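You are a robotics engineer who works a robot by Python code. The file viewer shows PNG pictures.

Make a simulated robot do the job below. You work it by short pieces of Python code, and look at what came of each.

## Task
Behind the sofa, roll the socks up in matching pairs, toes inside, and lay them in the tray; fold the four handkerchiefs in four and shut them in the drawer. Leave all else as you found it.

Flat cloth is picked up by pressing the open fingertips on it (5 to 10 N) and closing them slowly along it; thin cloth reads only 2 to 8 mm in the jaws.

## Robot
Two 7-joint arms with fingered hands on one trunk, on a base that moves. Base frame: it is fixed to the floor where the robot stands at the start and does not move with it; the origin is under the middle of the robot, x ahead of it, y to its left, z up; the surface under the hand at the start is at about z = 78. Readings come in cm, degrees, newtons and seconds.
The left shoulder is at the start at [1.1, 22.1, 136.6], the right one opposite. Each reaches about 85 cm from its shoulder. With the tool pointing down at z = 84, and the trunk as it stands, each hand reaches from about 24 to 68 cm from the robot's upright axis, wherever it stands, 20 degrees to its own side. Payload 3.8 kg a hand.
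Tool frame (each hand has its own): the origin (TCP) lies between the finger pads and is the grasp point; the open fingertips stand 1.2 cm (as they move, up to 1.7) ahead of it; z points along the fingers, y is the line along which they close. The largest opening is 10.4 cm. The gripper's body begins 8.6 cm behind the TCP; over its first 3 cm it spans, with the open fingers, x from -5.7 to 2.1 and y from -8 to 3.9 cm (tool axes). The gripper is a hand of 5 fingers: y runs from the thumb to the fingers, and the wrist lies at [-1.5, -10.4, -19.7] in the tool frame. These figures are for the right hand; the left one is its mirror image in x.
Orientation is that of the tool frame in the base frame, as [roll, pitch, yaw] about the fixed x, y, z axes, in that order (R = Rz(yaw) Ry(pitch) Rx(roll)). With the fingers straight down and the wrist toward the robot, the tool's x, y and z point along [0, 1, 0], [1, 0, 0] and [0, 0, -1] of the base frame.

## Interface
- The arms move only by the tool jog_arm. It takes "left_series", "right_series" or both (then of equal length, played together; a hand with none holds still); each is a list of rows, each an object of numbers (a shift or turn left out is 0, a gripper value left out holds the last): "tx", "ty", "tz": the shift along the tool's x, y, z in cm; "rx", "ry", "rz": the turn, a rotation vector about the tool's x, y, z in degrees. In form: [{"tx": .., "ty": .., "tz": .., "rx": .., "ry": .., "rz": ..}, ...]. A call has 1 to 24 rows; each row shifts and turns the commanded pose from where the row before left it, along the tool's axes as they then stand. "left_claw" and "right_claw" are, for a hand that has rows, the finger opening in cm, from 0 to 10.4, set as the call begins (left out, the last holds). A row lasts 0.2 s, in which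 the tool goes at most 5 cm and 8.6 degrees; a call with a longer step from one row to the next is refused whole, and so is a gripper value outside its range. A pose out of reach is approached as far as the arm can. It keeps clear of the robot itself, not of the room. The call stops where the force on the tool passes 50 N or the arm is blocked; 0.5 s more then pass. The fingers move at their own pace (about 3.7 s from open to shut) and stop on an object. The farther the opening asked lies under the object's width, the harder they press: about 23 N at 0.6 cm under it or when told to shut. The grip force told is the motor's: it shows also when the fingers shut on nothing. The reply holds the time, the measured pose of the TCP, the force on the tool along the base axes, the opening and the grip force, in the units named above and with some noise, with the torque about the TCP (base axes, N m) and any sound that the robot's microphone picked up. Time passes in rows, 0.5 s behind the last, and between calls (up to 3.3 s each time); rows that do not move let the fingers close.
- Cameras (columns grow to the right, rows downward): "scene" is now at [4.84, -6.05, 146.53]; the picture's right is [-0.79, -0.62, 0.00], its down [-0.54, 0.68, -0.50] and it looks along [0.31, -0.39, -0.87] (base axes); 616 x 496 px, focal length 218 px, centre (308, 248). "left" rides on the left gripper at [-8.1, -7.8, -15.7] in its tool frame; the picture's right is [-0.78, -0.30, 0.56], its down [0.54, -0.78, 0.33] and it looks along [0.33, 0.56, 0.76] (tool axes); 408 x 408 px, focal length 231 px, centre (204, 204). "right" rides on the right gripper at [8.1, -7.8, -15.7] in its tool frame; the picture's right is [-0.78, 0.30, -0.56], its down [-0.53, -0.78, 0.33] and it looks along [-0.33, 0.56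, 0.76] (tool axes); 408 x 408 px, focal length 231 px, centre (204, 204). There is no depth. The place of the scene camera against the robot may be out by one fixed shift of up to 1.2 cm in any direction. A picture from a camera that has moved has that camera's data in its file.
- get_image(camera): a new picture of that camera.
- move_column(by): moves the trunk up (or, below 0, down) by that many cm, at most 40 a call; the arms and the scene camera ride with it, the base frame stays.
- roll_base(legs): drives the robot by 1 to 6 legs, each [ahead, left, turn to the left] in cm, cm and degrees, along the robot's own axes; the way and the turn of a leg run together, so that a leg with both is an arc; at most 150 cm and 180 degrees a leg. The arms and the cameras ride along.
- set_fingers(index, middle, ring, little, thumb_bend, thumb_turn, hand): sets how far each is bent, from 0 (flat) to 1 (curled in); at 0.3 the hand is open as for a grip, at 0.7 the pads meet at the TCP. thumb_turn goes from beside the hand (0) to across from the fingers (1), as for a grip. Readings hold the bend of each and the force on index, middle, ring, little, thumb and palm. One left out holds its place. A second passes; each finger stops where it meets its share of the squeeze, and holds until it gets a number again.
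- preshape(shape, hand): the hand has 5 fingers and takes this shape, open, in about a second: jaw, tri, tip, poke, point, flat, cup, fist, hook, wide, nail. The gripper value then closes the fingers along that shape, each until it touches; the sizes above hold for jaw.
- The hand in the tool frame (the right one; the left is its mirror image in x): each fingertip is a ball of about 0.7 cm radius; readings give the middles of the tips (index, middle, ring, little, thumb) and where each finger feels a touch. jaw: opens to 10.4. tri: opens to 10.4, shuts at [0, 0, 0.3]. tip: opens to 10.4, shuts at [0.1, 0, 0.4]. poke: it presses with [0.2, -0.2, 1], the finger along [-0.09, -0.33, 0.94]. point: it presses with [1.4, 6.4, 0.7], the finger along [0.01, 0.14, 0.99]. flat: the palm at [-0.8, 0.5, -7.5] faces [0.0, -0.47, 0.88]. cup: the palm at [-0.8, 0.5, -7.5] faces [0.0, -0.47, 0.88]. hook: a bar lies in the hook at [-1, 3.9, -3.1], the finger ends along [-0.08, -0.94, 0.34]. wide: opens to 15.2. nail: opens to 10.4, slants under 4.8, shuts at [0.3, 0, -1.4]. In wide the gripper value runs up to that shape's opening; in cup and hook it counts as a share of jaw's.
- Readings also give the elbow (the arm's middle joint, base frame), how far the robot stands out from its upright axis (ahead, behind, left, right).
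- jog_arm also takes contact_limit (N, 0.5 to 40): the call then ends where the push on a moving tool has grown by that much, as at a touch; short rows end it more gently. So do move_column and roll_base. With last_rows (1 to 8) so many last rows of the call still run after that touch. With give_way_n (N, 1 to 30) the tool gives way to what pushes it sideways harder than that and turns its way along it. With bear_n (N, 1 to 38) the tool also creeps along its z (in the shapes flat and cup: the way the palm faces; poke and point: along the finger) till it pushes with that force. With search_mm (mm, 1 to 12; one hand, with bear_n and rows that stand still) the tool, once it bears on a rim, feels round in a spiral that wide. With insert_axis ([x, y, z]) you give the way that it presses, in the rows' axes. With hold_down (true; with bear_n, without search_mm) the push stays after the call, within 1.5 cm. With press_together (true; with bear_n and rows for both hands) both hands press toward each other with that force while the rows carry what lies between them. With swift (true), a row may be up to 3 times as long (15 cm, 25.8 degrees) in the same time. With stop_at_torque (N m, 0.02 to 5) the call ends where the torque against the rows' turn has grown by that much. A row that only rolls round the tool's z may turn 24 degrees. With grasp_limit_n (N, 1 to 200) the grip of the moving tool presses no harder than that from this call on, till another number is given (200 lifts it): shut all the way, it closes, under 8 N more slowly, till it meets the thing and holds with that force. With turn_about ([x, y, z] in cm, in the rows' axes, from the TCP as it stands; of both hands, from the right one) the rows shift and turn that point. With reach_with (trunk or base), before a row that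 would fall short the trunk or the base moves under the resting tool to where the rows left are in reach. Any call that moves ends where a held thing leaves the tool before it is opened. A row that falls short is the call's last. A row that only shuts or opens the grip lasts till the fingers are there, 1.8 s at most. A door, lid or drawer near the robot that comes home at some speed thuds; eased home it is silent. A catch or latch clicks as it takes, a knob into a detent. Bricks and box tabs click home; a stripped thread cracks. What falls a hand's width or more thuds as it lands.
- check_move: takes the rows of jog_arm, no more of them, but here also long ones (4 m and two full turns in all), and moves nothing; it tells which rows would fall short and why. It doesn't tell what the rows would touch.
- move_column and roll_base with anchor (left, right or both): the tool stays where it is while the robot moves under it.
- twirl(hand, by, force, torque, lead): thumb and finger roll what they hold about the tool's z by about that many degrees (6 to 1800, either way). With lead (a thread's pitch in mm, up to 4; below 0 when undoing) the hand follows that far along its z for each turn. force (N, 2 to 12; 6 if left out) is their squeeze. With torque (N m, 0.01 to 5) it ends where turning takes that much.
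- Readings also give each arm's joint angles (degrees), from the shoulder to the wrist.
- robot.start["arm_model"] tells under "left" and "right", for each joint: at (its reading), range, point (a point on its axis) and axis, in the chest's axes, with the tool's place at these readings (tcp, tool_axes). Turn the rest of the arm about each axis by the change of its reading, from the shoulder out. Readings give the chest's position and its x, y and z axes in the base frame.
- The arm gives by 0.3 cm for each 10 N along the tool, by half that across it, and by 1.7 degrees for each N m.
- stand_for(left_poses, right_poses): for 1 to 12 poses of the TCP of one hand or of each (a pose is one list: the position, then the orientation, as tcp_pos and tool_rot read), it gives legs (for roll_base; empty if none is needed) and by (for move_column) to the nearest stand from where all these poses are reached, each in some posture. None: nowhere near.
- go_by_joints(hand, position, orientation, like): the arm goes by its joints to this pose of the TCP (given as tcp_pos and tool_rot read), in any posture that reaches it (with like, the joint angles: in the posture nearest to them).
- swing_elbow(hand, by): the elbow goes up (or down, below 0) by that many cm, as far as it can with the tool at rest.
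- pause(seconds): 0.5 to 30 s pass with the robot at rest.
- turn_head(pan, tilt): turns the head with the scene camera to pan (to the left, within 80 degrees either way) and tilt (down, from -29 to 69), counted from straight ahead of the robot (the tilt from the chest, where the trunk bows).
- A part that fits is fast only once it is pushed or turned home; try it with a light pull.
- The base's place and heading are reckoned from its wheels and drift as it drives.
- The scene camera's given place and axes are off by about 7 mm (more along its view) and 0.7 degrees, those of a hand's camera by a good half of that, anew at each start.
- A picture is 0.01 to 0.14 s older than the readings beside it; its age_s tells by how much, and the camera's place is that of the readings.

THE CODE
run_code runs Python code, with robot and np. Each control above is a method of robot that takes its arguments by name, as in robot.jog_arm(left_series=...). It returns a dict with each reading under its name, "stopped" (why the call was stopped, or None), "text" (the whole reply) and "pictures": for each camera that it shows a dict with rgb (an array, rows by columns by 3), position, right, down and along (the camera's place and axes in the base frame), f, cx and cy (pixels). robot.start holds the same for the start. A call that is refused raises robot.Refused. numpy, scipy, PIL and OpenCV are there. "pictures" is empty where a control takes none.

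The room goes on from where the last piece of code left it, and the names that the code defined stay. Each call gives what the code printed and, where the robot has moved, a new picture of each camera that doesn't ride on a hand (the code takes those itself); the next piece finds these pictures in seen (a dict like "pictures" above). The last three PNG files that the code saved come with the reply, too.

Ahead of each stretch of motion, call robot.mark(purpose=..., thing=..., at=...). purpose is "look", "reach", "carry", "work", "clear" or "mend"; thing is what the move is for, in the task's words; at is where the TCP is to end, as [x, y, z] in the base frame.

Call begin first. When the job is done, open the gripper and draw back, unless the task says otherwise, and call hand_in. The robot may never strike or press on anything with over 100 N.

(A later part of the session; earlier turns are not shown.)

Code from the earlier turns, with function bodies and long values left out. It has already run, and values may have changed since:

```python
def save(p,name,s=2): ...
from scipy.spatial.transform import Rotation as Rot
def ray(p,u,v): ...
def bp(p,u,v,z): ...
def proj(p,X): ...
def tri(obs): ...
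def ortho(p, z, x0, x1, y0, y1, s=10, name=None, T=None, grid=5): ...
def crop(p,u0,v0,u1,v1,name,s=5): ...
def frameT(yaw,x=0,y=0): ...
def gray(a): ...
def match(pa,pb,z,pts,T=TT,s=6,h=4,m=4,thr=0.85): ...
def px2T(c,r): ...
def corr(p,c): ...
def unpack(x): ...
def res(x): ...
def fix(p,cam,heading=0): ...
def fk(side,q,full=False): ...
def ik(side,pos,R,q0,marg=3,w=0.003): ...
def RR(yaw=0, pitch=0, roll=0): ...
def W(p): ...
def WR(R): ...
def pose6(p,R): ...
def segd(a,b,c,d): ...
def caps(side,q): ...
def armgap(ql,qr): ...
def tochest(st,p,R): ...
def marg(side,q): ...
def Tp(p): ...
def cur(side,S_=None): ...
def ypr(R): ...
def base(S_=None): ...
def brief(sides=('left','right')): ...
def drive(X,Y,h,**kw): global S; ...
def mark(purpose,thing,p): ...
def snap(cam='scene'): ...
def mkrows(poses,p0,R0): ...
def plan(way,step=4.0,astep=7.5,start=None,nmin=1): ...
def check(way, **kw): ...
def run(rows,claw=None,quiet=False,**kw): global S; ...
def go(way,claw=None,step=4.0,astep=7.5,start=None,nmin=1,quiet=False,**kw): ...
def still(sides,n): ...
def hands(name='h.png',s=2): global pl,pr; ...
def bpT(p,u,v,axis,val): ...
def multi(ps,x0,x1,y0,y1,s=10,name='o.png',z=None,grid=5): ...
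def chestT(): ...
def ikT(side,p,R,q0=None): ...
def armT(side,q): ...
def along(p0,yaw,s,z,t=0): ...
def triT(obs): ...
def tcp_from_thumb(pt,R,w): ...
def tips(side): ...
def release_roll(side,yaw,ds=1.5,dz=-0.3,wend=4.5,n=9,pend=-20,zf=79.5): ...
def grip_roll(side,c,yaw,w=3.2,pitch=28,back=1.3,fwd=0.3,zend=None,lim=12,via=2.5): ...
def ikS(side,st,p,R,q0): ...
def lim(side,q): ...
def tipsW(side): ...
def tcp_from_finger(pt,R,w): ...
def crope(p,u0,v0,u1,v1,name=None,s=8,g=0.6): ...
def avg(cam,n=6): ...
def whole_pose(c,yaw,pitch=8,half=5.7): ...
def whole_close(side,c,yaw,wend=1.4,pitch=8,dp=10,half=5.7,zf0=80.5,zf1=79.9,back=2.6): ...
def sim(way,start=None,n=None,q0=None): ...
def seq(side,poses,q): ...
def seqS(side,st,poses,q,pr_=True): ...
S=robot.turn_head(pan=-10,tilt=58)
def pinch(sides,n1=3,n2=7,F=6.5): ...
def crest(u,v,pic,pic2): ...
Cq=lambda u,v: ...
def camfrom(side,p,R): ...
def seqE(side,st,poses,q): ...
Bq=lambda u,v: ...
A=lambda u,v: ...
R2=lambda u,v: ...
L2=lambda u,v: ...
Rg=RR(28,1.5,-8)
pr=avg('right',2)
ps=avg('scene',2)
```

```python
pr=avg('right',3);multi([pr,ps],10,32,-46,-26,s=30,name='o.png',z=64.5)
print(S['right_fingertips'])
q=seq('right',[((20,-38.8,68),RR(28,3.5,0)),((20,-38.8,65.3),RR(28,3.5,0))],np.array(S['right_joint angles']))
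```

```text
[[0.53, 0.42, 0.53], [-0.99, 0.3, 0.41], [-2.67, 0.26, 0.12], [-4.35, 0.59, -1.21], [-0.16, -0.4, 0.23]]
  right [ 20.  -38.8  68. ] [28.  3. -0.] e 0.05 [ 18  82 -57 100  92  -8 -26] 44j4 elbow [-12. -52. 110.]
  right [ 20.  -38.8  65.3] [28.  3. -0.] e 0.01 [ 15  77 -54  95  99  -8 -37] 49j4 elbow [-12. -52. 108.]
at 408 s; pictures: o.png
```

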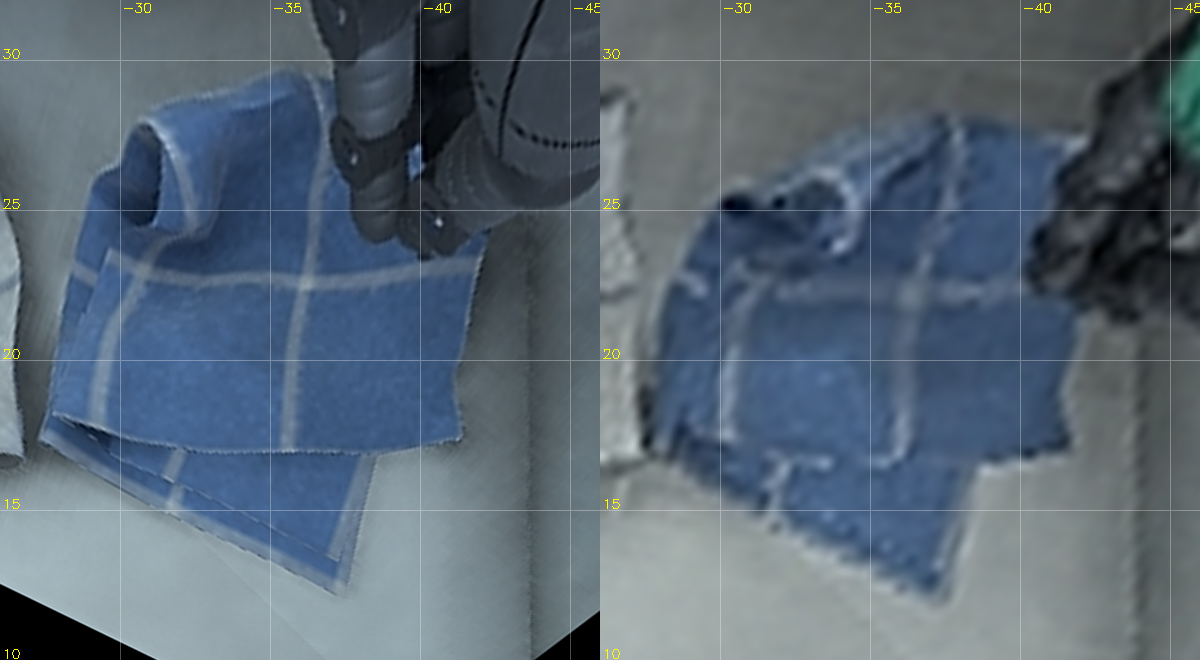

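```python
Rg=RR(21,4,-2)
go({'right':[((20.3,-38.9,67.5),Rg)]},claw={'right':3.0},nmin=6,quiet=True,grasp_limit_n=20)
go({'right':[((20.35,-39.05,65.9),Rg)]},step=1.0,contact_limit=5,quiet=True)
print(tips('right').round(2))
pinch(['right'],n1=4,n2=8,F=8)
print(S['right_fingertips'])
pr=avg('right',2);crop(pr,100,170,300,340,'a.png',5)
```

```text
[[ 22.21 -37.69  65.75]
 [ 22.85 -39.36  65.83]
 [ 23.45 -40.71  66.26]
 [ 24.02 -42.01  67.49]
 [ 18.25 -39.86  65.58]]
contact z [np.float64(65.4)]
t 415.4 stopped: None base [-19.6  -1.3  -0.2] chest [-18.9  -1.5 116.6] bow 7.2
  right [ 20.45 -38.93  65.31] ypr [21.1  4.3 -2. ] F [-1.  -0.2  7.6] w 0.0 g 20.3 ff [0.0, 0.1, 0.0, 0.0, 0.0, 0.0] q [17, 78, -58, 98, 21, -7, 46]
  ! right joints allow a turn about the tool's z of: [250.0, 0.0]
[[0.57, 0.18, 0.43], [-1.06, 0.22, 0.47], [-2.84, -0.04, 0.0], [-4.17, 0.14, -1.24], [-0.1, -0.73, 0.27]]
at 415 s; pictures: scene, a.png
```

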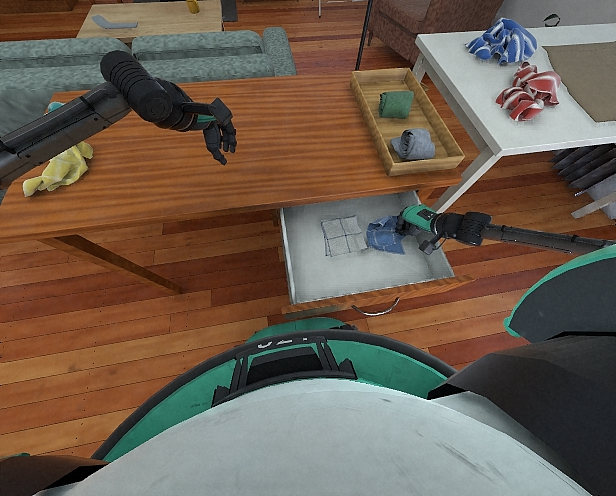

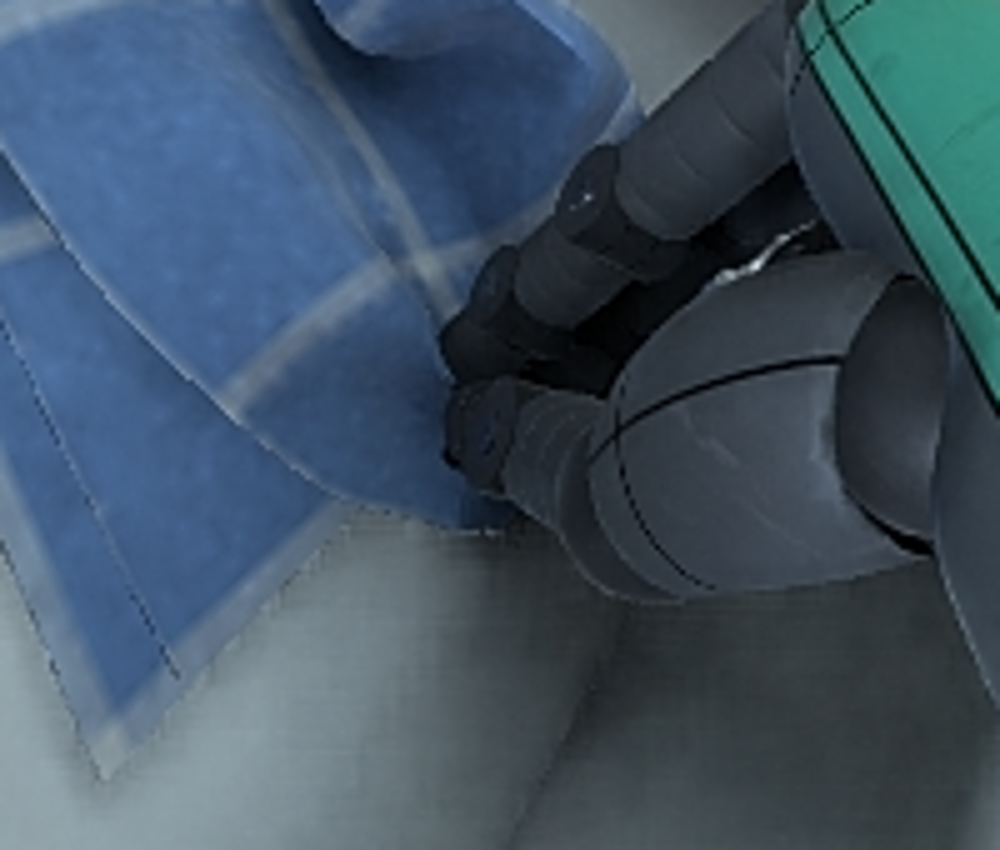

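```python
go({'right':[((20,-38,74),RR(21,2,-2))]},step=1.8,grasp_limit_n=13)
pr=avg('right',2);ps=avg('scene',2);crop(ps,310,170,460,310,'sc.png',6);crop(pr,60,130,330,380,'a.png',3)
way={'right':[((21,-36,86),RR(35,-4)),((23,-30,100),RR(55,5)),((26,-19,112),RR(65,22)),((35,-10,116),RR(60,30))]}
Q=sim(way);check(way)
```

```text
t 416.9 stopped: None base [-19.6  -1.3  -0.2] chest [-18.9  -1.6 116.6] bow 7.2
  right [ 20.02 -38.13  73.64] ypr [20.8  2.  -2.3] F [ 0.1 -0.3 -0.2] w 0.0 g 12.8 ff [0.0, 0.0, 0.0, 0.0, 0.0, 0.0] q [23, 91, -59, 114, 38, -15, 38]
  ! right joints allow a turn about the tool's z of: [0.0, 0.0]
 0 r [ 20. -38.  78.] e0.0 27j4 [ 23  95 -54 117  65 -18  12] gap 32.2
 2 r [ 21. -36.  85.] e0.0 24j4 [ 30  99 -46 120  93 -33 -14] gap 32.2
 4 r [ 22. -34.  92.] e0.0 23j4 [ 37 101 -42 121 110 -42 -29] gap 32.2
 6 r [ 23. -30.  99.] e0.0 24j4 [ 43  96 -35 120 117 -53 -35] gap 28.4
 8 r [ 24. -26. 106.] e0.0 26j4 [ 49  87 -30 118 119 -59 -33] gap 24.4
10 r [ 25. -20. 111.] e0.0 28j4 [ 58  74 -29 116 116 -63 -28] gap 20.6
12 r [ 29. -15. 114.] e0.0 31j4 [ 67  62 -34 113 107 -62 -20] gap 17.8
14 r [ 35. -10. 116.] e0.0 42j4 [ 74  49 -41 102  97 -59 -15] gap 16.5
14 r [ 35. -10. 116.] e0.0 42j4 [ 74  49 -41 102  97 -59 -15] gap 16.5
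check: every row is in reach
right fingertips at the last pose, as now bent (base frame): [[29.4, -20.4, 115.7], [30.7, -21.8, 115.7], [31.6, -23.3, 115.9], [32.1, -24.7, 117.1], [29.5, -21.6, 115.4]]
at 417 s; pictures: scene, sc.png, a.png
```

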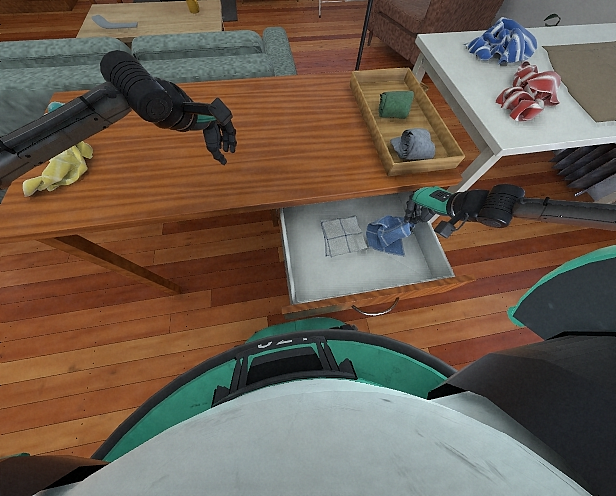

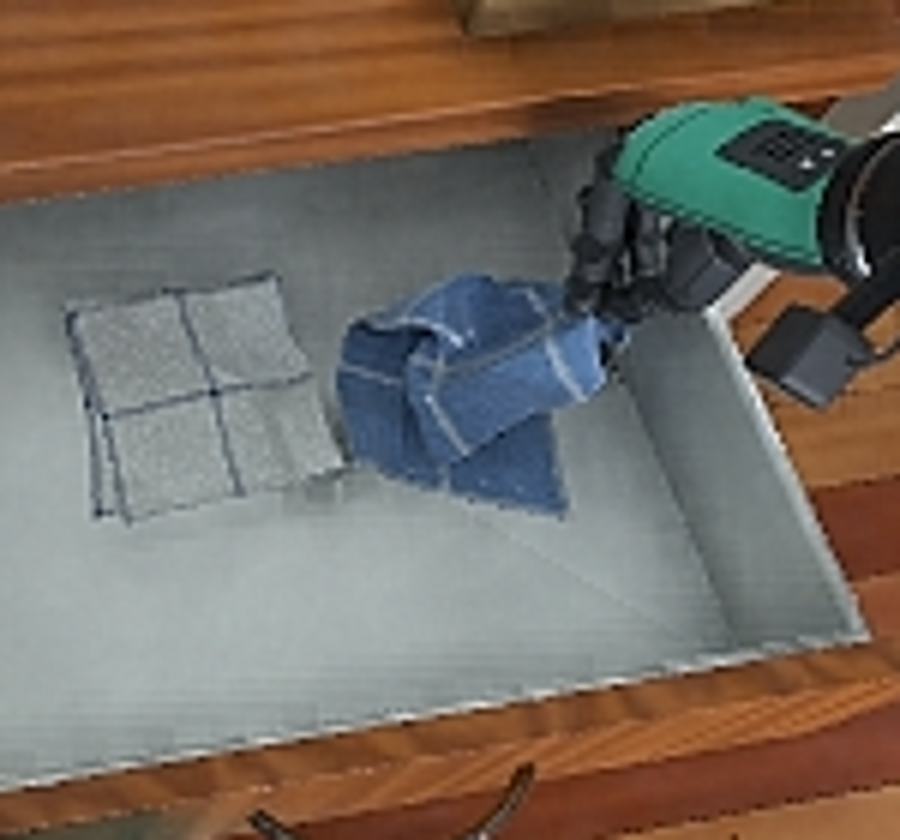

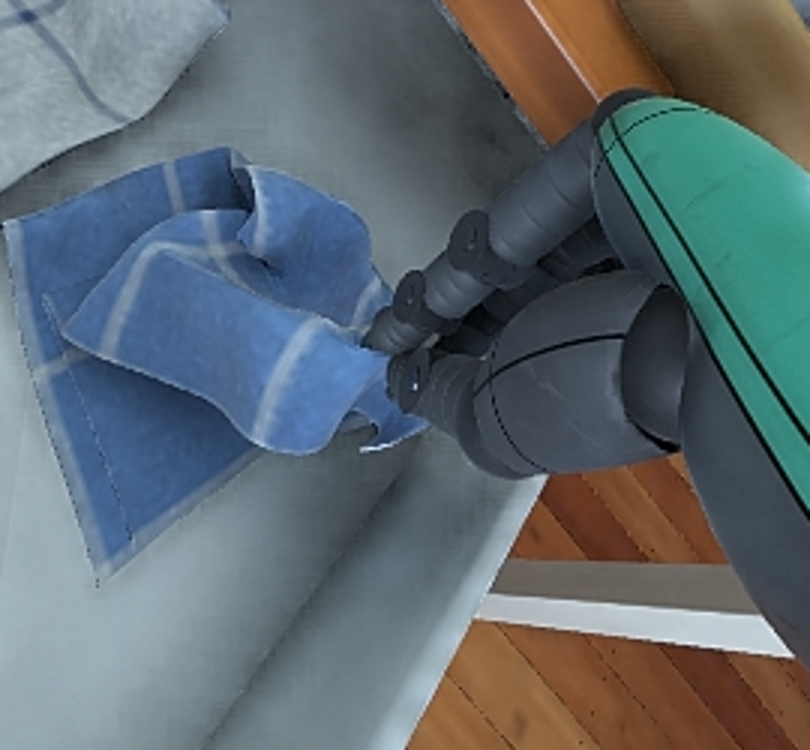

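```python
mark('mend','blue handkerchief',(35,-10,116))
way['left']=[((36,9,89),RR(-30,8)),((35,9,91),RR(-40,20)),((34,8,93),RR(-48,33)),((33,7,94),RR(-52,42))]
way['right']=[((21,-37,86),RR(35,-4)),((22,-33,101),RR(55,5)),((25,-20,113),RR(65,22)),((36,-11,116),RR(60,30))]
go(way,step=3.0)
S=robot.pause(seconds=1)
pl=avg('left',2);pr=avg('right',2);ps=avg('scene',3);crop(ps,220,0,420,200,'sc.png',5);hands('h.png')
```

```text
t 421.7 stopped: None base [-19.6  -1.3  -0.2] chest [-18.9  -1.6 116.7] bow 7.2
  right [ 36.03 -10.97 115.96] ypr [60.  29.9  0.3] F [ 0.2 -0.7 -0.2] w 0.0 g 13.1 ff [0.1, 0.0, 0.0, 0.0, 0.0, 0.0] q [74, 47, -39, 99, 98, -60, -18]
  left [32.95  7.01 94.01] ypr [-52.1  42.2   0.1] F [-0.5 -0.5 -0.8] w 2.43 g 0.0 ff [0.1, 0.0, 0.0, 0.0, 0.1, 0.0] q [48, 63, -58, 113, 115, -9, -50]
  ! left joints allow a turn about the tool's z of: [180.0, 0.0]
  ! right joints allow a turn about the tool's z of: [190.0, -140.0]
at 426 s; pictures: scene, sc.png, h.png
```

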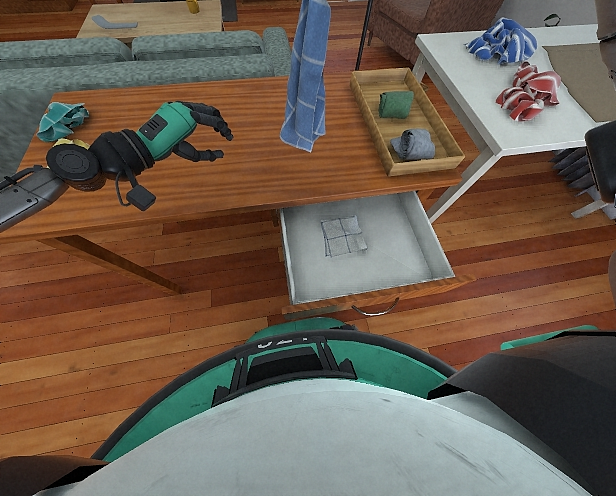

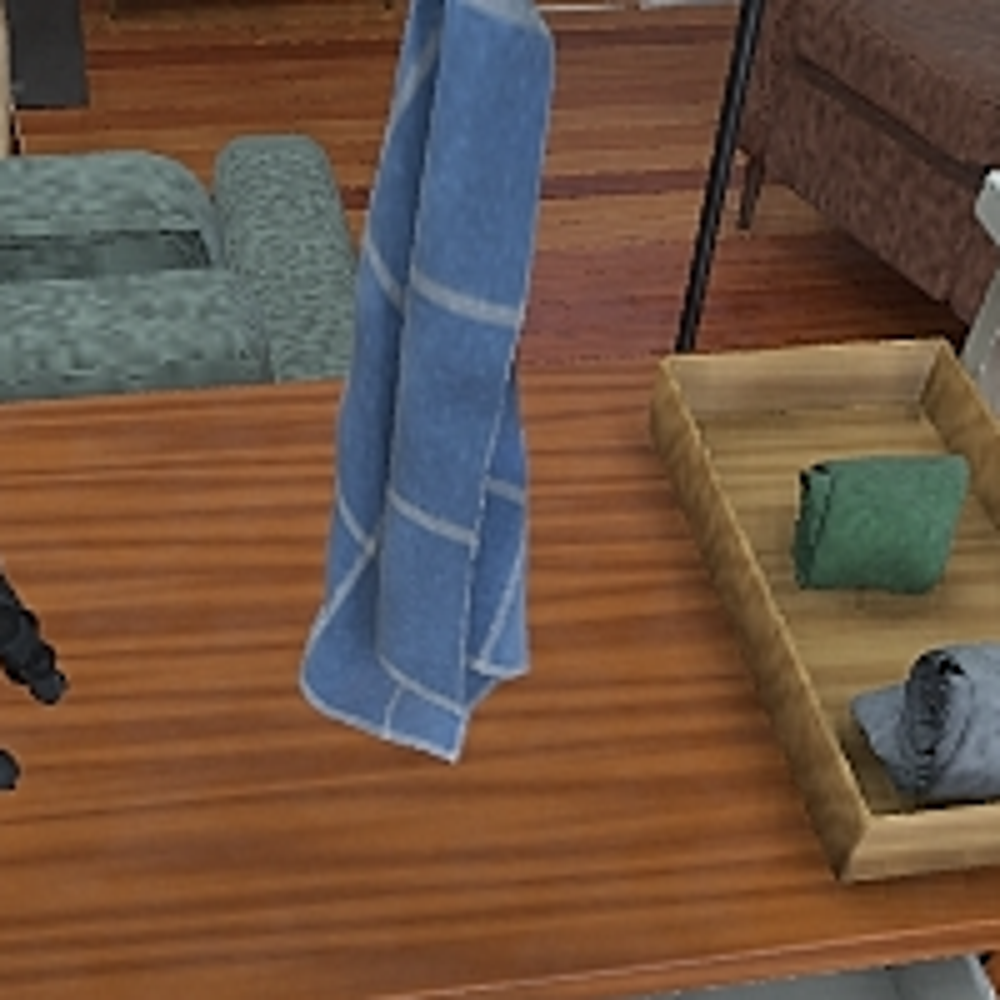

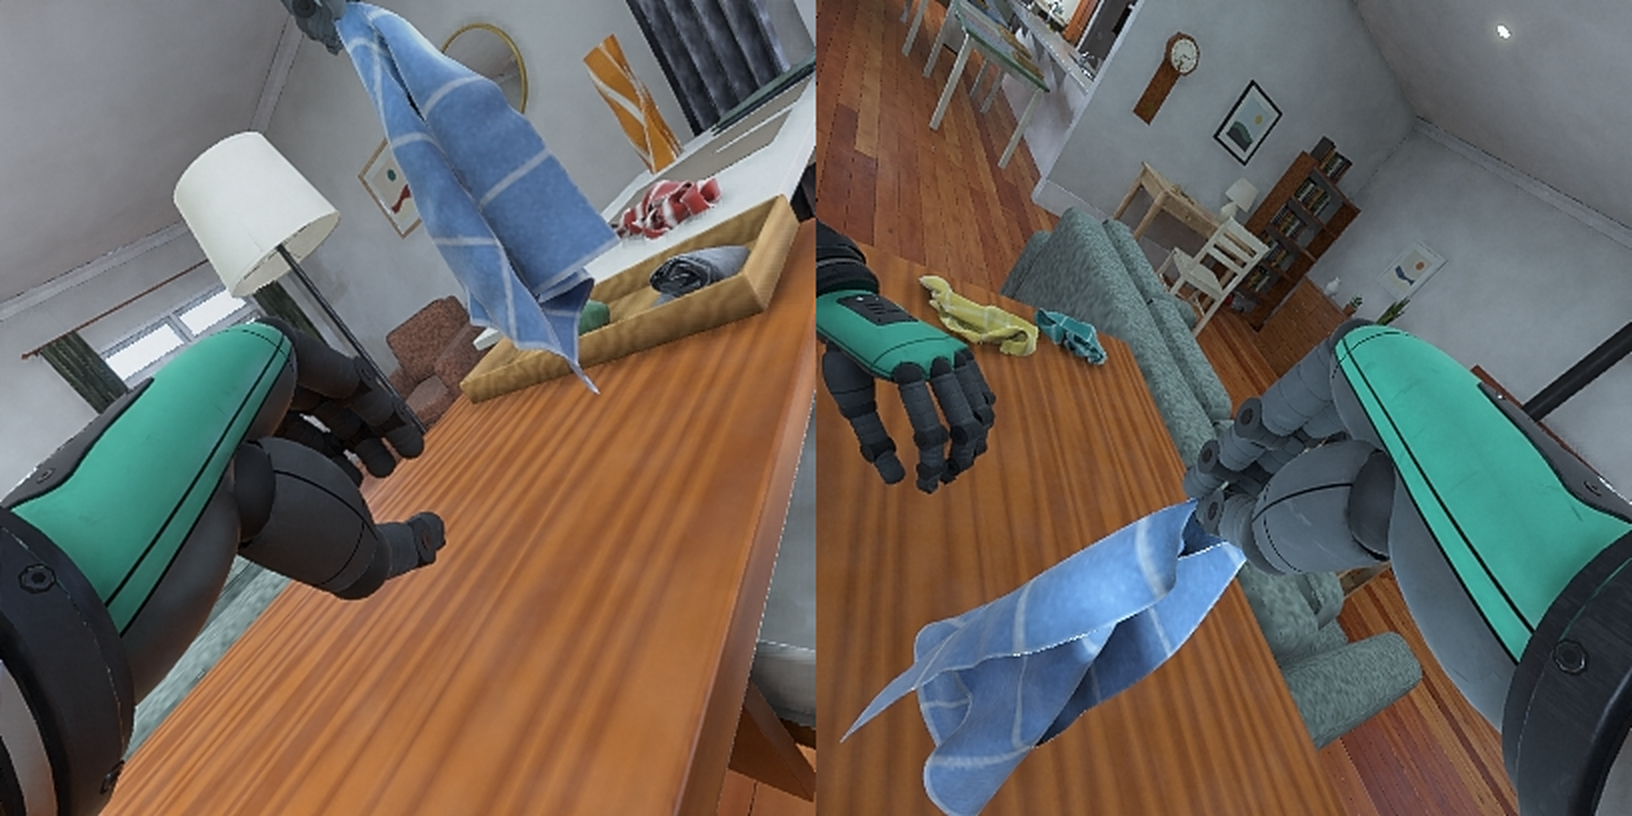

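```python
A=lambda u,v:(ps,220+u/5,v/5);R2=lambda u,v:(pr,(u-816)/2,v/2);L2=lambda u,v:(pl,u/2,v/2)
c0,e=triT([A(468,712),L2(621,241),R2(840,742)]);print('corner',c0,e)
c1,e=triT([A(474,541),L2(548,152),R2(922,668)]);print('hem up 1/4',c1,e)
print(triT([A(474,541),L2(548,152)]))
c2,e=triT([A(380,660),L2(540,300)]);print('hem across',c2,e)
print('bottom',triT([A(455,765),L2(598,392)]))
crop(pl,230,50,330,210,'a.png',7);crop(pr,0,270,180,408,'b.png',6)
```

```text
corner [ 29.09 -10.64  95.12] 2.9
hem up 1/4 [ 30.13 -10.6  101.38] 7.4
(array([ 30.33, -11.11, 101.17]), np.float64(1.2))
hem across [33.51 -8.   94.64] 3.1
bottom (array([ 37.1 , -12.27,  85.4 ]), np.float64(2.3))
at 426 s; pictures: a.png, b.png
```

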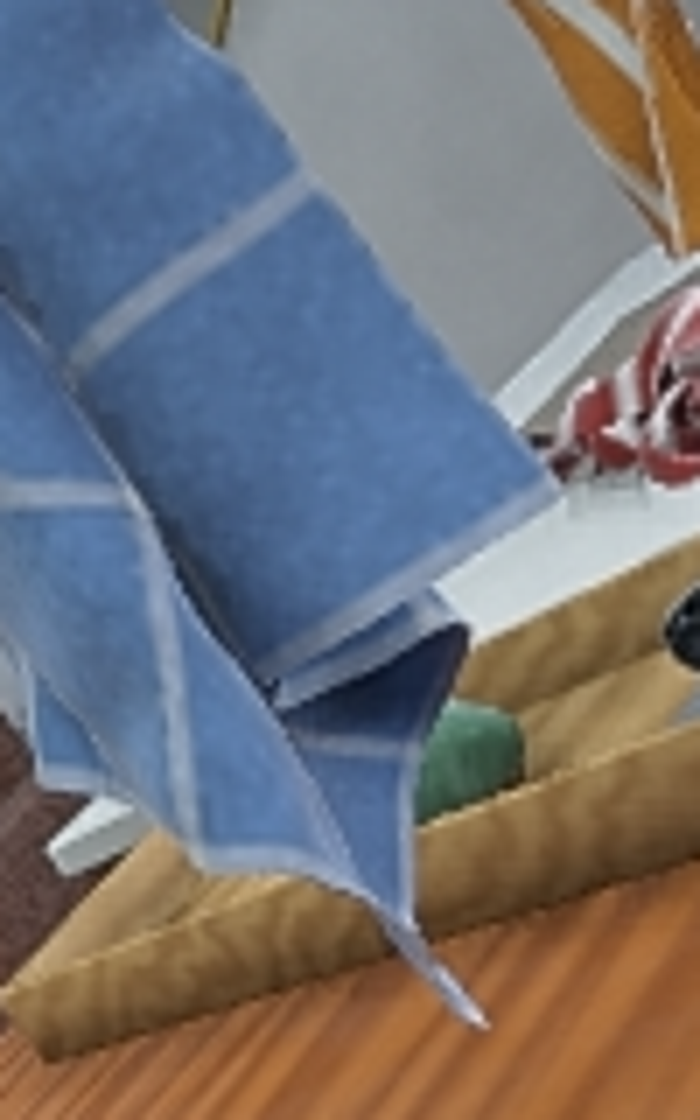

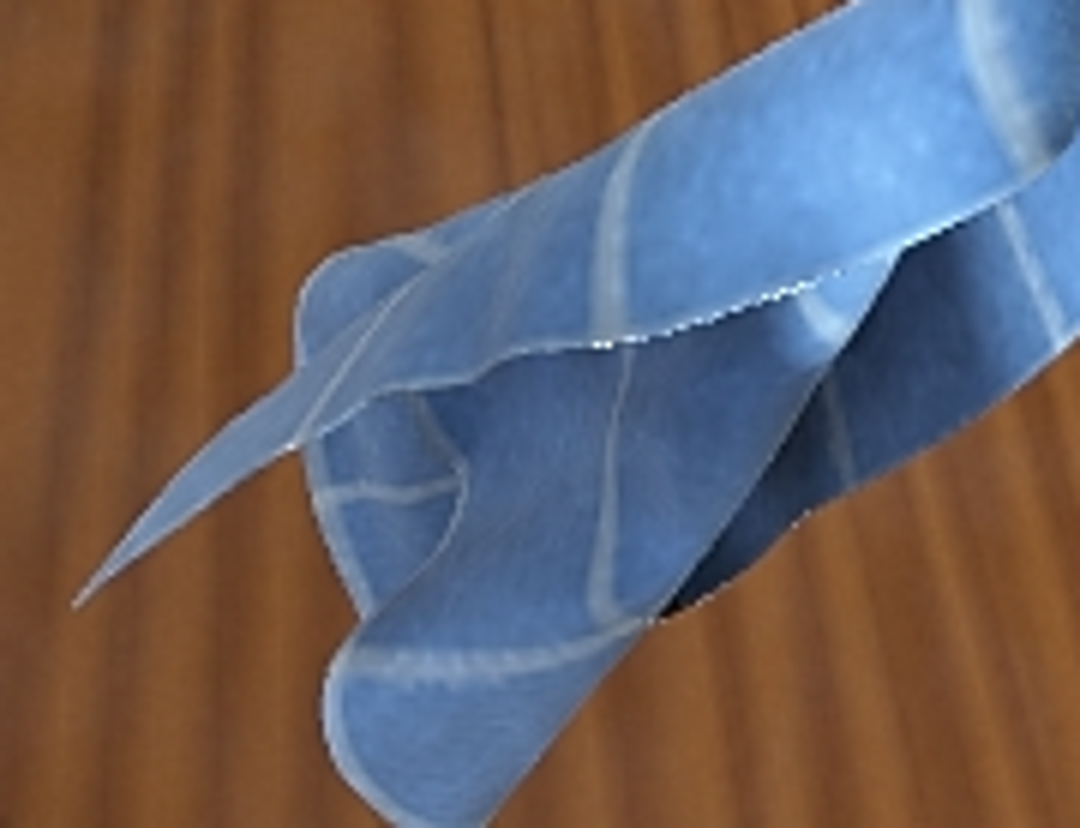

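```python
def HS(side,head,down=0):
    """handshake: z horizontal at heading (tilted down by `down`), little finger down"""
    h=np.radians(head);d=np.radians(down)
    z=np.array([np.cos(h)*np.cos(d),np.sin(h)*np.cos(d),-np.sin(d)])
    y=np.array([-np.sin(h),np.cos(h),0])*(1 if side=='left' else -1)
    return np.column_stack([np.cross(y,z),y,z])
for hd,dn in ((-35,15),(-35,30),(-50,20)):
    Rl=HS('left',hd,dn);print(hd,dn,Rl[:,0].round(2))
    way={'right':[((39,-8,116),RR(-5,25))],'left':[(np.array([36,-2,96.3])-Rl[:,2]*9,Rl)]}
    Q=sim(way,n=4);seq('left',[((36,-2,96.3),Rl)],Q['left'])
```

```text
-35 15 [-0.21  0.15 -0.97]
 0 r [ 36. -11. 116.] e0.0 42j4 [ 74  48 -41 102  93 -58 -11] l [33.  7. 94.] e0.0 29j4 [ 50  65 -63 115 117  -1 -46] gap 22.8
 4 r [ 37. -10. 116.] e0.0 33j4 [ 77  48 -45 111  67 -60  20] l [32.  6. 96.] e0.0 20j4 [ 48  65 -70 124 134  26 -43] gap 21.8
 8 r [ 38.  -9. 116.] e0.0 30j4 [ 82  42 -51 114  46 -74  44] l [30.  4. 97.] e0.0 13j4 [ 41  57 -68 131 142  53 -37] gap 20.6
12 r [ 39.  -8. 116.] e0.0 23j6 [ 88  32 -57 110  32 -92  59] l [29.  3. 98.] e0.0 10j4 [ 35  42 -64 134 147  78 -30] gap 16.2
13 r [ 39.  -8. 116.] e0.0 18j6 [ 89  29 -59 108  30 -97  62] l [29.  3. 99.] e0.0 10j4 [ 34  37 -63 134 148  84 -28] gap 15.7
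  left [36.  -2.  96.3] [ 55.  -0. -75.] e 0.0 [ 41  25 -64 114 148  77 -27] 16j5 elbow [ 1. 30. 94.]
-35 30 [-0.41  0.29 -0.87]
 0 r [ 36. -11. 116.] e0.0 42j4 [ 74  48 -41 102  93 -58 -11] l [33.  7. 94.] e0.0 28j4 [ 61  67 -75 116 123   2 -49] gap 22.6
 4 r [ 37. -10. 116.] e0.0 33j4 [ 77  48 -45 111  67 -60  20] l [32.  5. 96.] e0.0 13j5 [ 67  66 -86 127 151  33 -54] gap 20.8
 8 r [ 38.  -9. 116.] e0.0 30j4 [ 82  42 -51 114  46 -74  44] l [31.  4. 98.] e0.3 3j5 [ 41  53 -60 134 161  60 -58] gap 16.4
12 r [ 39.  -8. 116.] e0.0 23j6 [ 88  32 -57 110  32 -92  59] l [ 30.   3. 100.] e0.0 9j4 [ 21  19 -41 135 154  83 -70] gap 10.1
13 r [ 39.  -8. 116.] e0.0 18j6 [ 89  29 -59 108  30 -97  62] l [ 30.   2. 101.] e0.0 10j4 [ 22  13 -41 134 151  89 -68] gap 9.3
  left [36.  -2.  96.3] [ 55.  -0. -60.] e 0.0 [ 27   7 -43 115 149  80 -62] 15j5 elbow [-3. 22. 89.]
-50 20 [-0.22  0.26 -0.94]
 0 r [ 36. -11. 116.] e0.0 42j4 [ 74  49 -41 102  92 -58 -10] l [33.  7. 94.] e0.0 29j4 [ 53  66 -66 115 117  -2 -44] gap 22.7
 4 r [ 37. -10. 116.] e0.0 33j4 [ 78  48 -46 111  65 -61  23] l [32.  6. 96.] e0.0 21j4 [ 61  68 -79 123 142  21 -43] gap 21.6
 8 r [ 38.  -9. 116.] e0.0 31j4 [ 83  40 -52 113  43 -78  47] l [31.  5. 98.] e0.0 7j5 [ 58  64 -78 131 157  43 -35] gap 19.0
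12 r [ 39.  -8. 116.] e0.0 18j6 [ 89  29 -59 108  30 -97  62] l [31.  4. 99.] e1.1 3j5 [ 17  37 -38 136 161  60 -50] gap 14.7
12 r [ 39.  -8. 116.] e0.0 18j6 [ 89  29 -59 108  30 -97  62] l [31.  4. 99.] e1.1 3j5 [ 17  37 -38 136 161  60 -50] gap 14.7
  left [36.  -2.  96.3] [ 40.  -0. -70.] e 0.03 [ 21  17 -38 118 161  55 -63] 3j5 elbow [-6. 27. 89.]
at 426 s; pictures: none, as the robot has not moved
```

```python
for pr_,yw,pt,dn in (((41,-18,116),-35,40,30),((42,-20,116),-45,45,35),((42,-16,116),-25,35,35)):
    rot=yw-60;rel=Rot.from_euler('z',rot,degrees=True).apply([-5.6,1.0,-19.6]);hd=30+rot
    Rl=HS('left',hd,dn);c=np.array(pr_)+rel;print(pr_,yw,'grip',c.round(1),hd,ypr(Rl).round())
    way={'right':[(pr_,RR(yw,pt))],'left':[(c-Rl[:,2]*9,Rl)]}
    Q=sim(way,n=4);ql=seq('left',[(c,Rl)],Q['left']);print('gap',armgap(ql,Q['right']))
```

```text
(41, -18, 116) -35 grip [ 42.5 -12.5  96.4] -65 [ 25.  -0. -60.]
 0 r [ 36. -11. 116.] e0.0 40j4 [ 73  50 -40 104  90 -56  -9] l [33.  6. 95.] e0.0 30j4 [ 65  65 -78 114 120   0 -44] gap 22.5
 4 r [ 38. -14. 116.] e0.0 25j4 [ 72  52 -42 119  49 -61  34] l [35.  2. 97.] e0.0 7j5 [  90   58 -104  116  157   20  -47] gap 20.3
 8 r [ 39. -16. 116.] e0.0 24j4 [ 76  41 -50 120  17 -88  57] l [37. -2. 99.] e0.4 3j3 [ 128   30 -144  114  161   40   10] gap 10.7
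12 r [ 41. -18. 116.] e0.0 4j6 [  82   28  -60  106   -3 -111   68] l [ 39.  -5. 101.] e3.7 3j3 [ 128   23 -144  107  161   34   40] gap 6.6
12 r [ 41. -18. 116.] e0.0 4j6 [  82   28  -60  106   -3 -111   68] l [ 39.  -5. 101.] e3.7 3j3 [ 128   23 -144  107  161   34   40] gap 6.6
  left [ 42.5 -12.5  96.4] [ 25.  -0. -60.] e 3.96 [ 119    7 -144   89  161   32   49] 3j5 elbow [ 13.  22. 125.]
gap 8.339817270652066
(42, -20, 116) -45 grip [ 44.4 -14.8  96.4] -75 [ 15.  -0. -55.]
 0 r [ 36. -12. 116.] e0.0 40j4 [ 73  50 -40 104  91 -56  -9] l [34.  6. 94.] e0.0 31j4 [ 65  64 -77 113 116  -2 -41] gap 22.5
 4 r [ 38. -14. 116.] e0.0 25j4 [ 71  53 -42 119  50 -59  31] l [36.  2. 97.] e0.0 11j5 [  99   55 -112  112  153   15  -43] gap 20.3
 8 r [ 40. -16. 116.] e0.0 23j4 [ 73  44 -48 121  17 -83  54] l [39. -2. 99.] e0.0 3j5 [ 121   37 -134  108  161   25   -9] gap 10.7
12 r [ 41. -19. 116.] e0.0 9j6 [  79   31  -58  109   -5 -106   64] l [ 41.  -6. 101.] e1.2 3j3 [ 130   20 -144  100  161   22   29] gap 3.2
14 r [ 42. -20. 116.] e0.0 3j6 [  73   19  -51   99  -25 -112   59] l [ 43.  -8. 102.] e2.0 3j3 [ 130   15 -144   94  161   16   43] gap 1.1
  left [ 44.4 -14.8  96.4] [ 15.  -0. -55.] e 2.24 [ 120    2 -144   79  161   17   48] 3j5 elbow [ 13.  20. 125.]
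gap 4.524913489622282
(42, -16, 116) -25 grip [ 42.5 -10.3  96.4] -55 [ 35.  -0. -55.]
 0 r [ 37. -11. 116.] e0.0 40j4 [ 73  50 -40 104  90 -57  -9] l [33.  6. 95.] e0.0 29j4 [ 69  65 -83 115 127   3 -49] gap 22.4
 4 r [ 39. -13. 116.] e0.0 28j4 [ 74  50 -44 116  51 -62  32] l [35.  2. 97.] e0.0 3j5 [  97   56 -112  119  161   31  -45] gap 19.8
 8 r [ 41. -15. 116.] e0.0 29j4 [ 79  40 -51 115  22 -86  56] l [ 37.  -1. 100.] e3.2 3j5 [ 126   31 -144  117  161   47   13] gap 12.1
11 r [ 42. -16. 116.] e0.0 11j6 [  84   30  -58  106    8 -104   66] l [ 38.  -4. 102.] e6.8 3j3 [ 128   27 -144  111  161   39   38] gap 9.0
  left [ 42.5 -10.3  96.4] [ 35.  -0. -55.] e 6.83 [ 119   11 -144   92  161   34   47] 3j3 elbow [ 13.  24. 125.]
gap 10.226398742985655
at 426 s; pictures: none, as the robot has not moved
```

```python
for pr_,yw,pt,dn in (((40,-14,116),-15,25,25),((41,-16,116),-25,28,35),((40,-12,116),-10,25,30)):
    rot=yw-60;rel=Rot.from_euler('z',rot,degrees=True).apply([-5.6,1.0,-19.6]);hd=30+rot
    Rl=HS('left',hd,dn);c=np.array(pr_)+rel;print(pr_,yw,'grip',c.round(1),hd,ypr(Rl).round())
    way={'right':[((38,-12,116),RR(25,27)),(pr_,RR(yw,pt))],'left':[((32,6,95),RR(-15,12,-12)),(c-Rl[:,2]*9,Rl)]}
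    Q=sim(way,n=4);ql=seq('left',[(c,Rl)],Q['left']);print('gap',armgap(ql,Q['right']))
```

```text
(40, -14, 116) -15 grip [39.5 -8.3 96.4] -45 [ 45.  -0. -65.]
 0 r [ 36. -11. 116.] e0.0 41j4 [ 74  49 -41 103  92 -58 -10] l [33.  7. 94.] e0.0 27j4 [ 36  59 -43 117  70 -19  -6] gap 23.0
 4 r [ 38. -12. 116.] e0.0 32j4 [ 78  49 -46 112  62 -63  26] l [32.  6. 95.] e0.0 21j4 [ 38  45 -36 123  39 -61  36] gap 20.5
 8 r [ 39. -13. 116.] e0.0 30j4 [ 82  44 -50 114  44 -77  45] l [32.  5. 96.] e0.0 17j4 [ 32  37 -32 127  23 -67  62] gap 14.8
12 r [ 40. -13. 116.] e0.0 24j6 [ 86  38 -54 111  33 -91  57] l [33.  1. 98.] e0.0 16j4 [ 23  21 -32 128  -2 -69  87] gap 11.6
15 r [ 40. -14. 116.] e0.0 14j6 [  89   33  -58  107   27 -101   64] l [ 34.  -3. 100.] e0.0 20j4 [ 20   6 -36 124 -24 -71 106] gap 10.4
  left [39.5 -8.3 96.4] [ 45.  -0. -65.] e 0.0 [ 27  -2 -39 104 -29 -62 112] 21j2 elbow [-3. 18. 90.]
gap 8.80571046492154
(41, -16, 116) -25 grip [ 41.5 -10.3  96.4] -55 [ 35.  -0. -55.]
 0 r [ 36. -11. 116.] e0.0 41j4 [ 74  49 -41 103  92 -58 -10] l [33.  7. 94.] e0.0 27j4 [ 36  59 -43 117  70 -19  -6] gap 23.0
 4 r [ 38. -12. 116.] e0.0 32j4 [ 78  49 -45 112  63 -62  24] l [32.  6. 95.] e0.0 21j4 [ 37  45 -36 123  39 -59  35] gap 21.2
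 8 r [ 39. -13. 116.] e0.0 30j4 [ 82  44 -51 114  40 -79  48] l [33.  4. 96.] e0.0 20j4 [ 36  36 -34 124  27 -70  59] gap 13.3
12 r [ 40. -15. 116.] e0.0 17j6 [ 87  35 -57 110  25 -98  63] l [35. -1. 99.] e0.0 23j4 [ 35  19 -34 121   8 -75  84] gap 7.4
14 r [ 41. -16. 116.] e0.0 9j6 [  89   31  -60  104   20 -106   68] l [ 37.  -4. 102.] e0.0 28j4 [ 36   9 -36 116  -4 -77  96] gap 5.4
  left [ 41.5 -10.3  96.4] [ 35.  -0. -55.] e 0.0 [ 39   1 -41  97 -10 -67 101] 24j2 elbow [ 3. 19. 93.]
gap 5.449319057042189
(40, -12, 116) -10 grip [39.  -6.4 96.4] -40 [ 50.  -0. -60.]
 0 r [ 36. -11. 116.] e0.0 42j4 [ 74  49 -40 102  92 -58 -10] l [33.  7. 94.] e0.0 27j4 [ 36  59 -44 117  71 -18  -7] gap 23.1
 4 r [ 38. -12. 116.] e0.0 32j4 [ 78  50 -45 112  64 -62  23] l [32.  6. 95.] e0.0 21j4 [ 38  46 -36 123  39 -58  35] gap 21.5
 8 r [ 39. -12. 116.] e0.0 30j4 [ 81  45 -49 114  47 -74  42] l [32.  5. 96.] e0.0 18j4 [ 34  38 -34 126  24 -70  60] gap 14.8
12 r [ 39. -12. 116.] e0.0 29j6 [ 85  39 -54 112  36 -86  53] l [32.  2. 98.] e0.0 14j4 [ 27  25 -34 130   0 -75  85] gap 10.9
16 r [ 40. -12. 116.] e0.0 17j6 [ 88  32 -58 107  29 -98  62] l [ 33.  -1. 101.] e0.0 19j4 [ 25   7 -40 125 -26 -83 108] gap 8.3
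16 r [ 40. -12. 116.] e0.0 17j6 [ 88  32 -58 107  29 -98  62] l [ 33.  -1. 101.] e0.0 19j4 [ 25   7 -40 125 -26 -83 108] gap 8.3
  left [39.  -6.4 96.4] [ 50.  -0. -60.] e 0.0 [ 31   1 -42 105 -29 -73 115] 24j2 elbow [-1. 19. 90.]
gap 7.319586475583666
at 426 s; pictures: none, as the robot has not moved
```

```python
Rl=HS('left',-45,25);c=np.array([39.5,-8.3,96.4])
mark('mend','blue handkerchief',c)
go({'right':[((38,-12,116),RR(25,27)),((40,-14,116),RR(-15,25))],'left':[((32,6,95),RR(-15,12,-12)),(c-Rl[:,2]*9.5,Rl)]},claw={'left':3.5},astep=6.5,grasp_limit_n=13)
S=robot.pause(seconds=1)
pl=avg('left',2);pr=avg('right',2);ps=avg('scene',3);crop(ps,220,0,420,200,'sc.png',5);hands('h.png')
```

```text
t 430.7 stopped: None base [-19.6  -1.3  -0.2] chest [-18.9  -1.6 116.7] bow 7.2
  right [ 40.03 -14.04 116.07] ypr [-15.1  25.3   0.3] F [ 0.3 -0.4  0. ] w 0.0 g 13.3 ff [0.0, 0.0, 0.0, 0.0, 0.0, 0.1] q [90, 34, -60, 107, 28, -100, 65]
  left [ 33.4   -2.3  100.49] ypr [ 45.1  -0.1 -65.2] F [-0.  -0.8 -0.4] w 3.44 g 0.0 ff [0.1, 0.1, 0.0, 0.1, 0.1, 0.0] q [25, 13, -41, 125, -21, -74, 114]
  ! left joints allow a turn about the tool's z of: [360.0, -50.0]
  ! right joints allow a turn about the tool's z of: [120.0, -180.0]
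at 432 s; pictures: scene, sc.png, h.png
```

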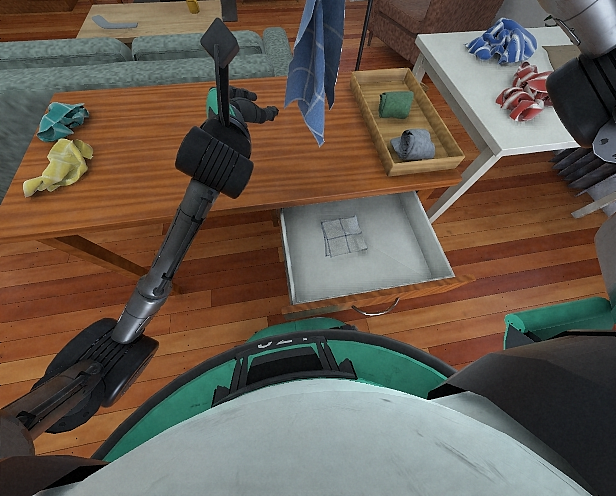

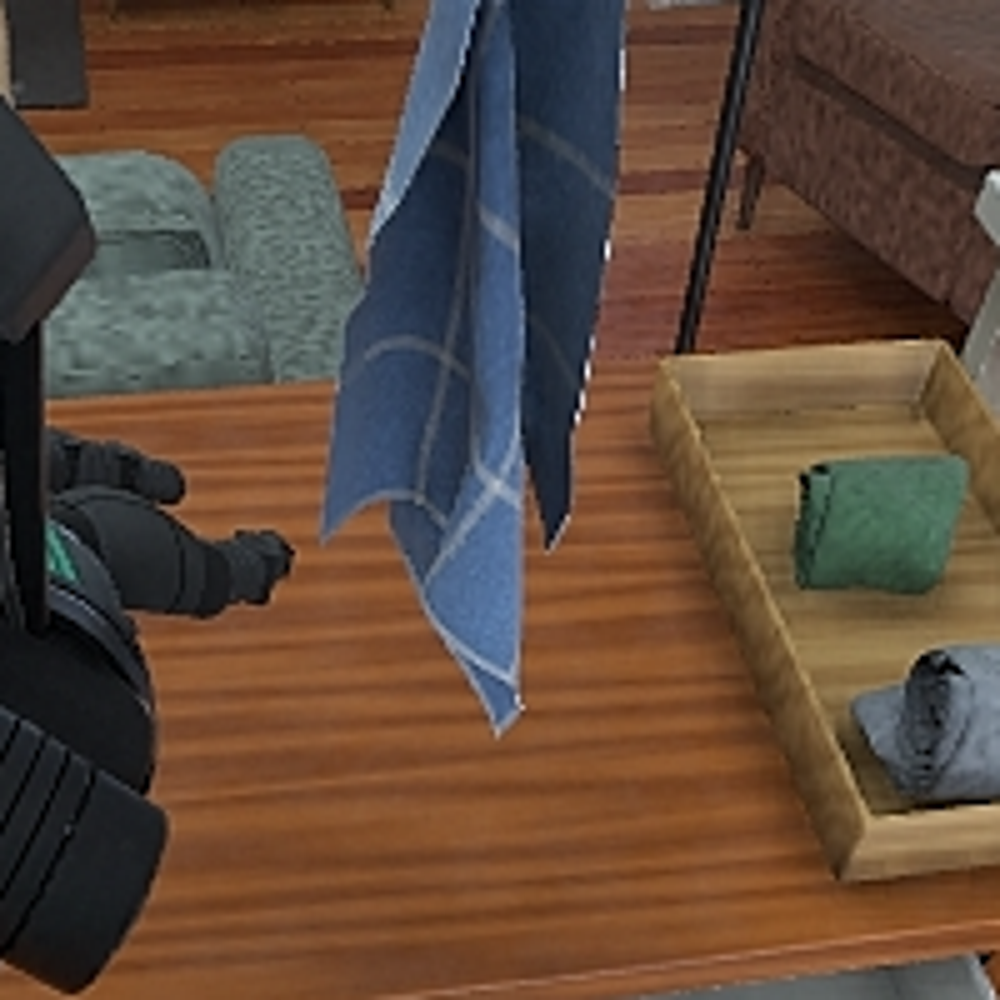

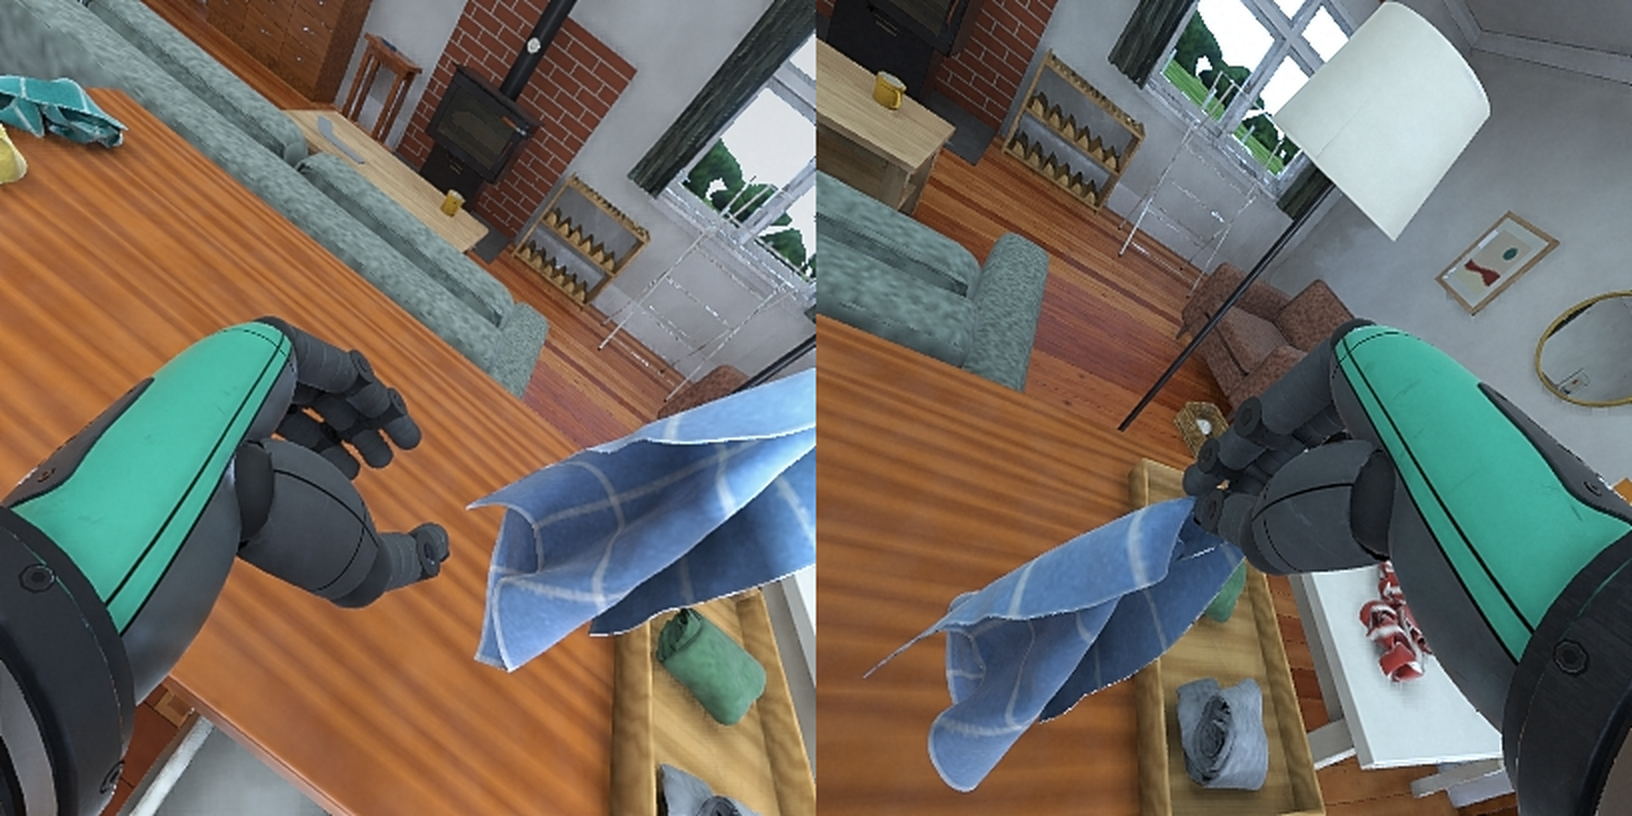

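```python
c0,e=triT([A(323,543),L2(467,509),R2(864,677)]);print('corner',c0,e,triT([L2(467,509),R2(864,677)]),triT([L2(467,509),A(323,543)]))
c1,e=triT([A(346,322),L2(587,449)]);print('hem up',c1,e)
c2,e=triT([A(417,497),L2(537,530)]);print('hem across 1/4',c2,e)
print(triT([A(385,493),L2(508,506)]))
crop(pl,200,190,330,300,'a.png',7)
print(S['clock']);pl2=snap('left');crop(pl2,200,190,330,300,'b.png',7)
```

```text
corner [40.05 -6.76 95.08] 0.7 (array([40.1 , -6.83, 95.01]), np.float64(0.5)) (array([39.57, -6.67, 95.45]), np.float64(0.6))
hem up [ 38.54  -7.93 103.99] 0.6
hem across 1/4 [ 41.19 -11.04  96.04] 0.5
(array([43.16, -9.7 , 94.8 ]), np.float64(2.3))
432.2
at 432 s; pictures: a.png, b.png
```

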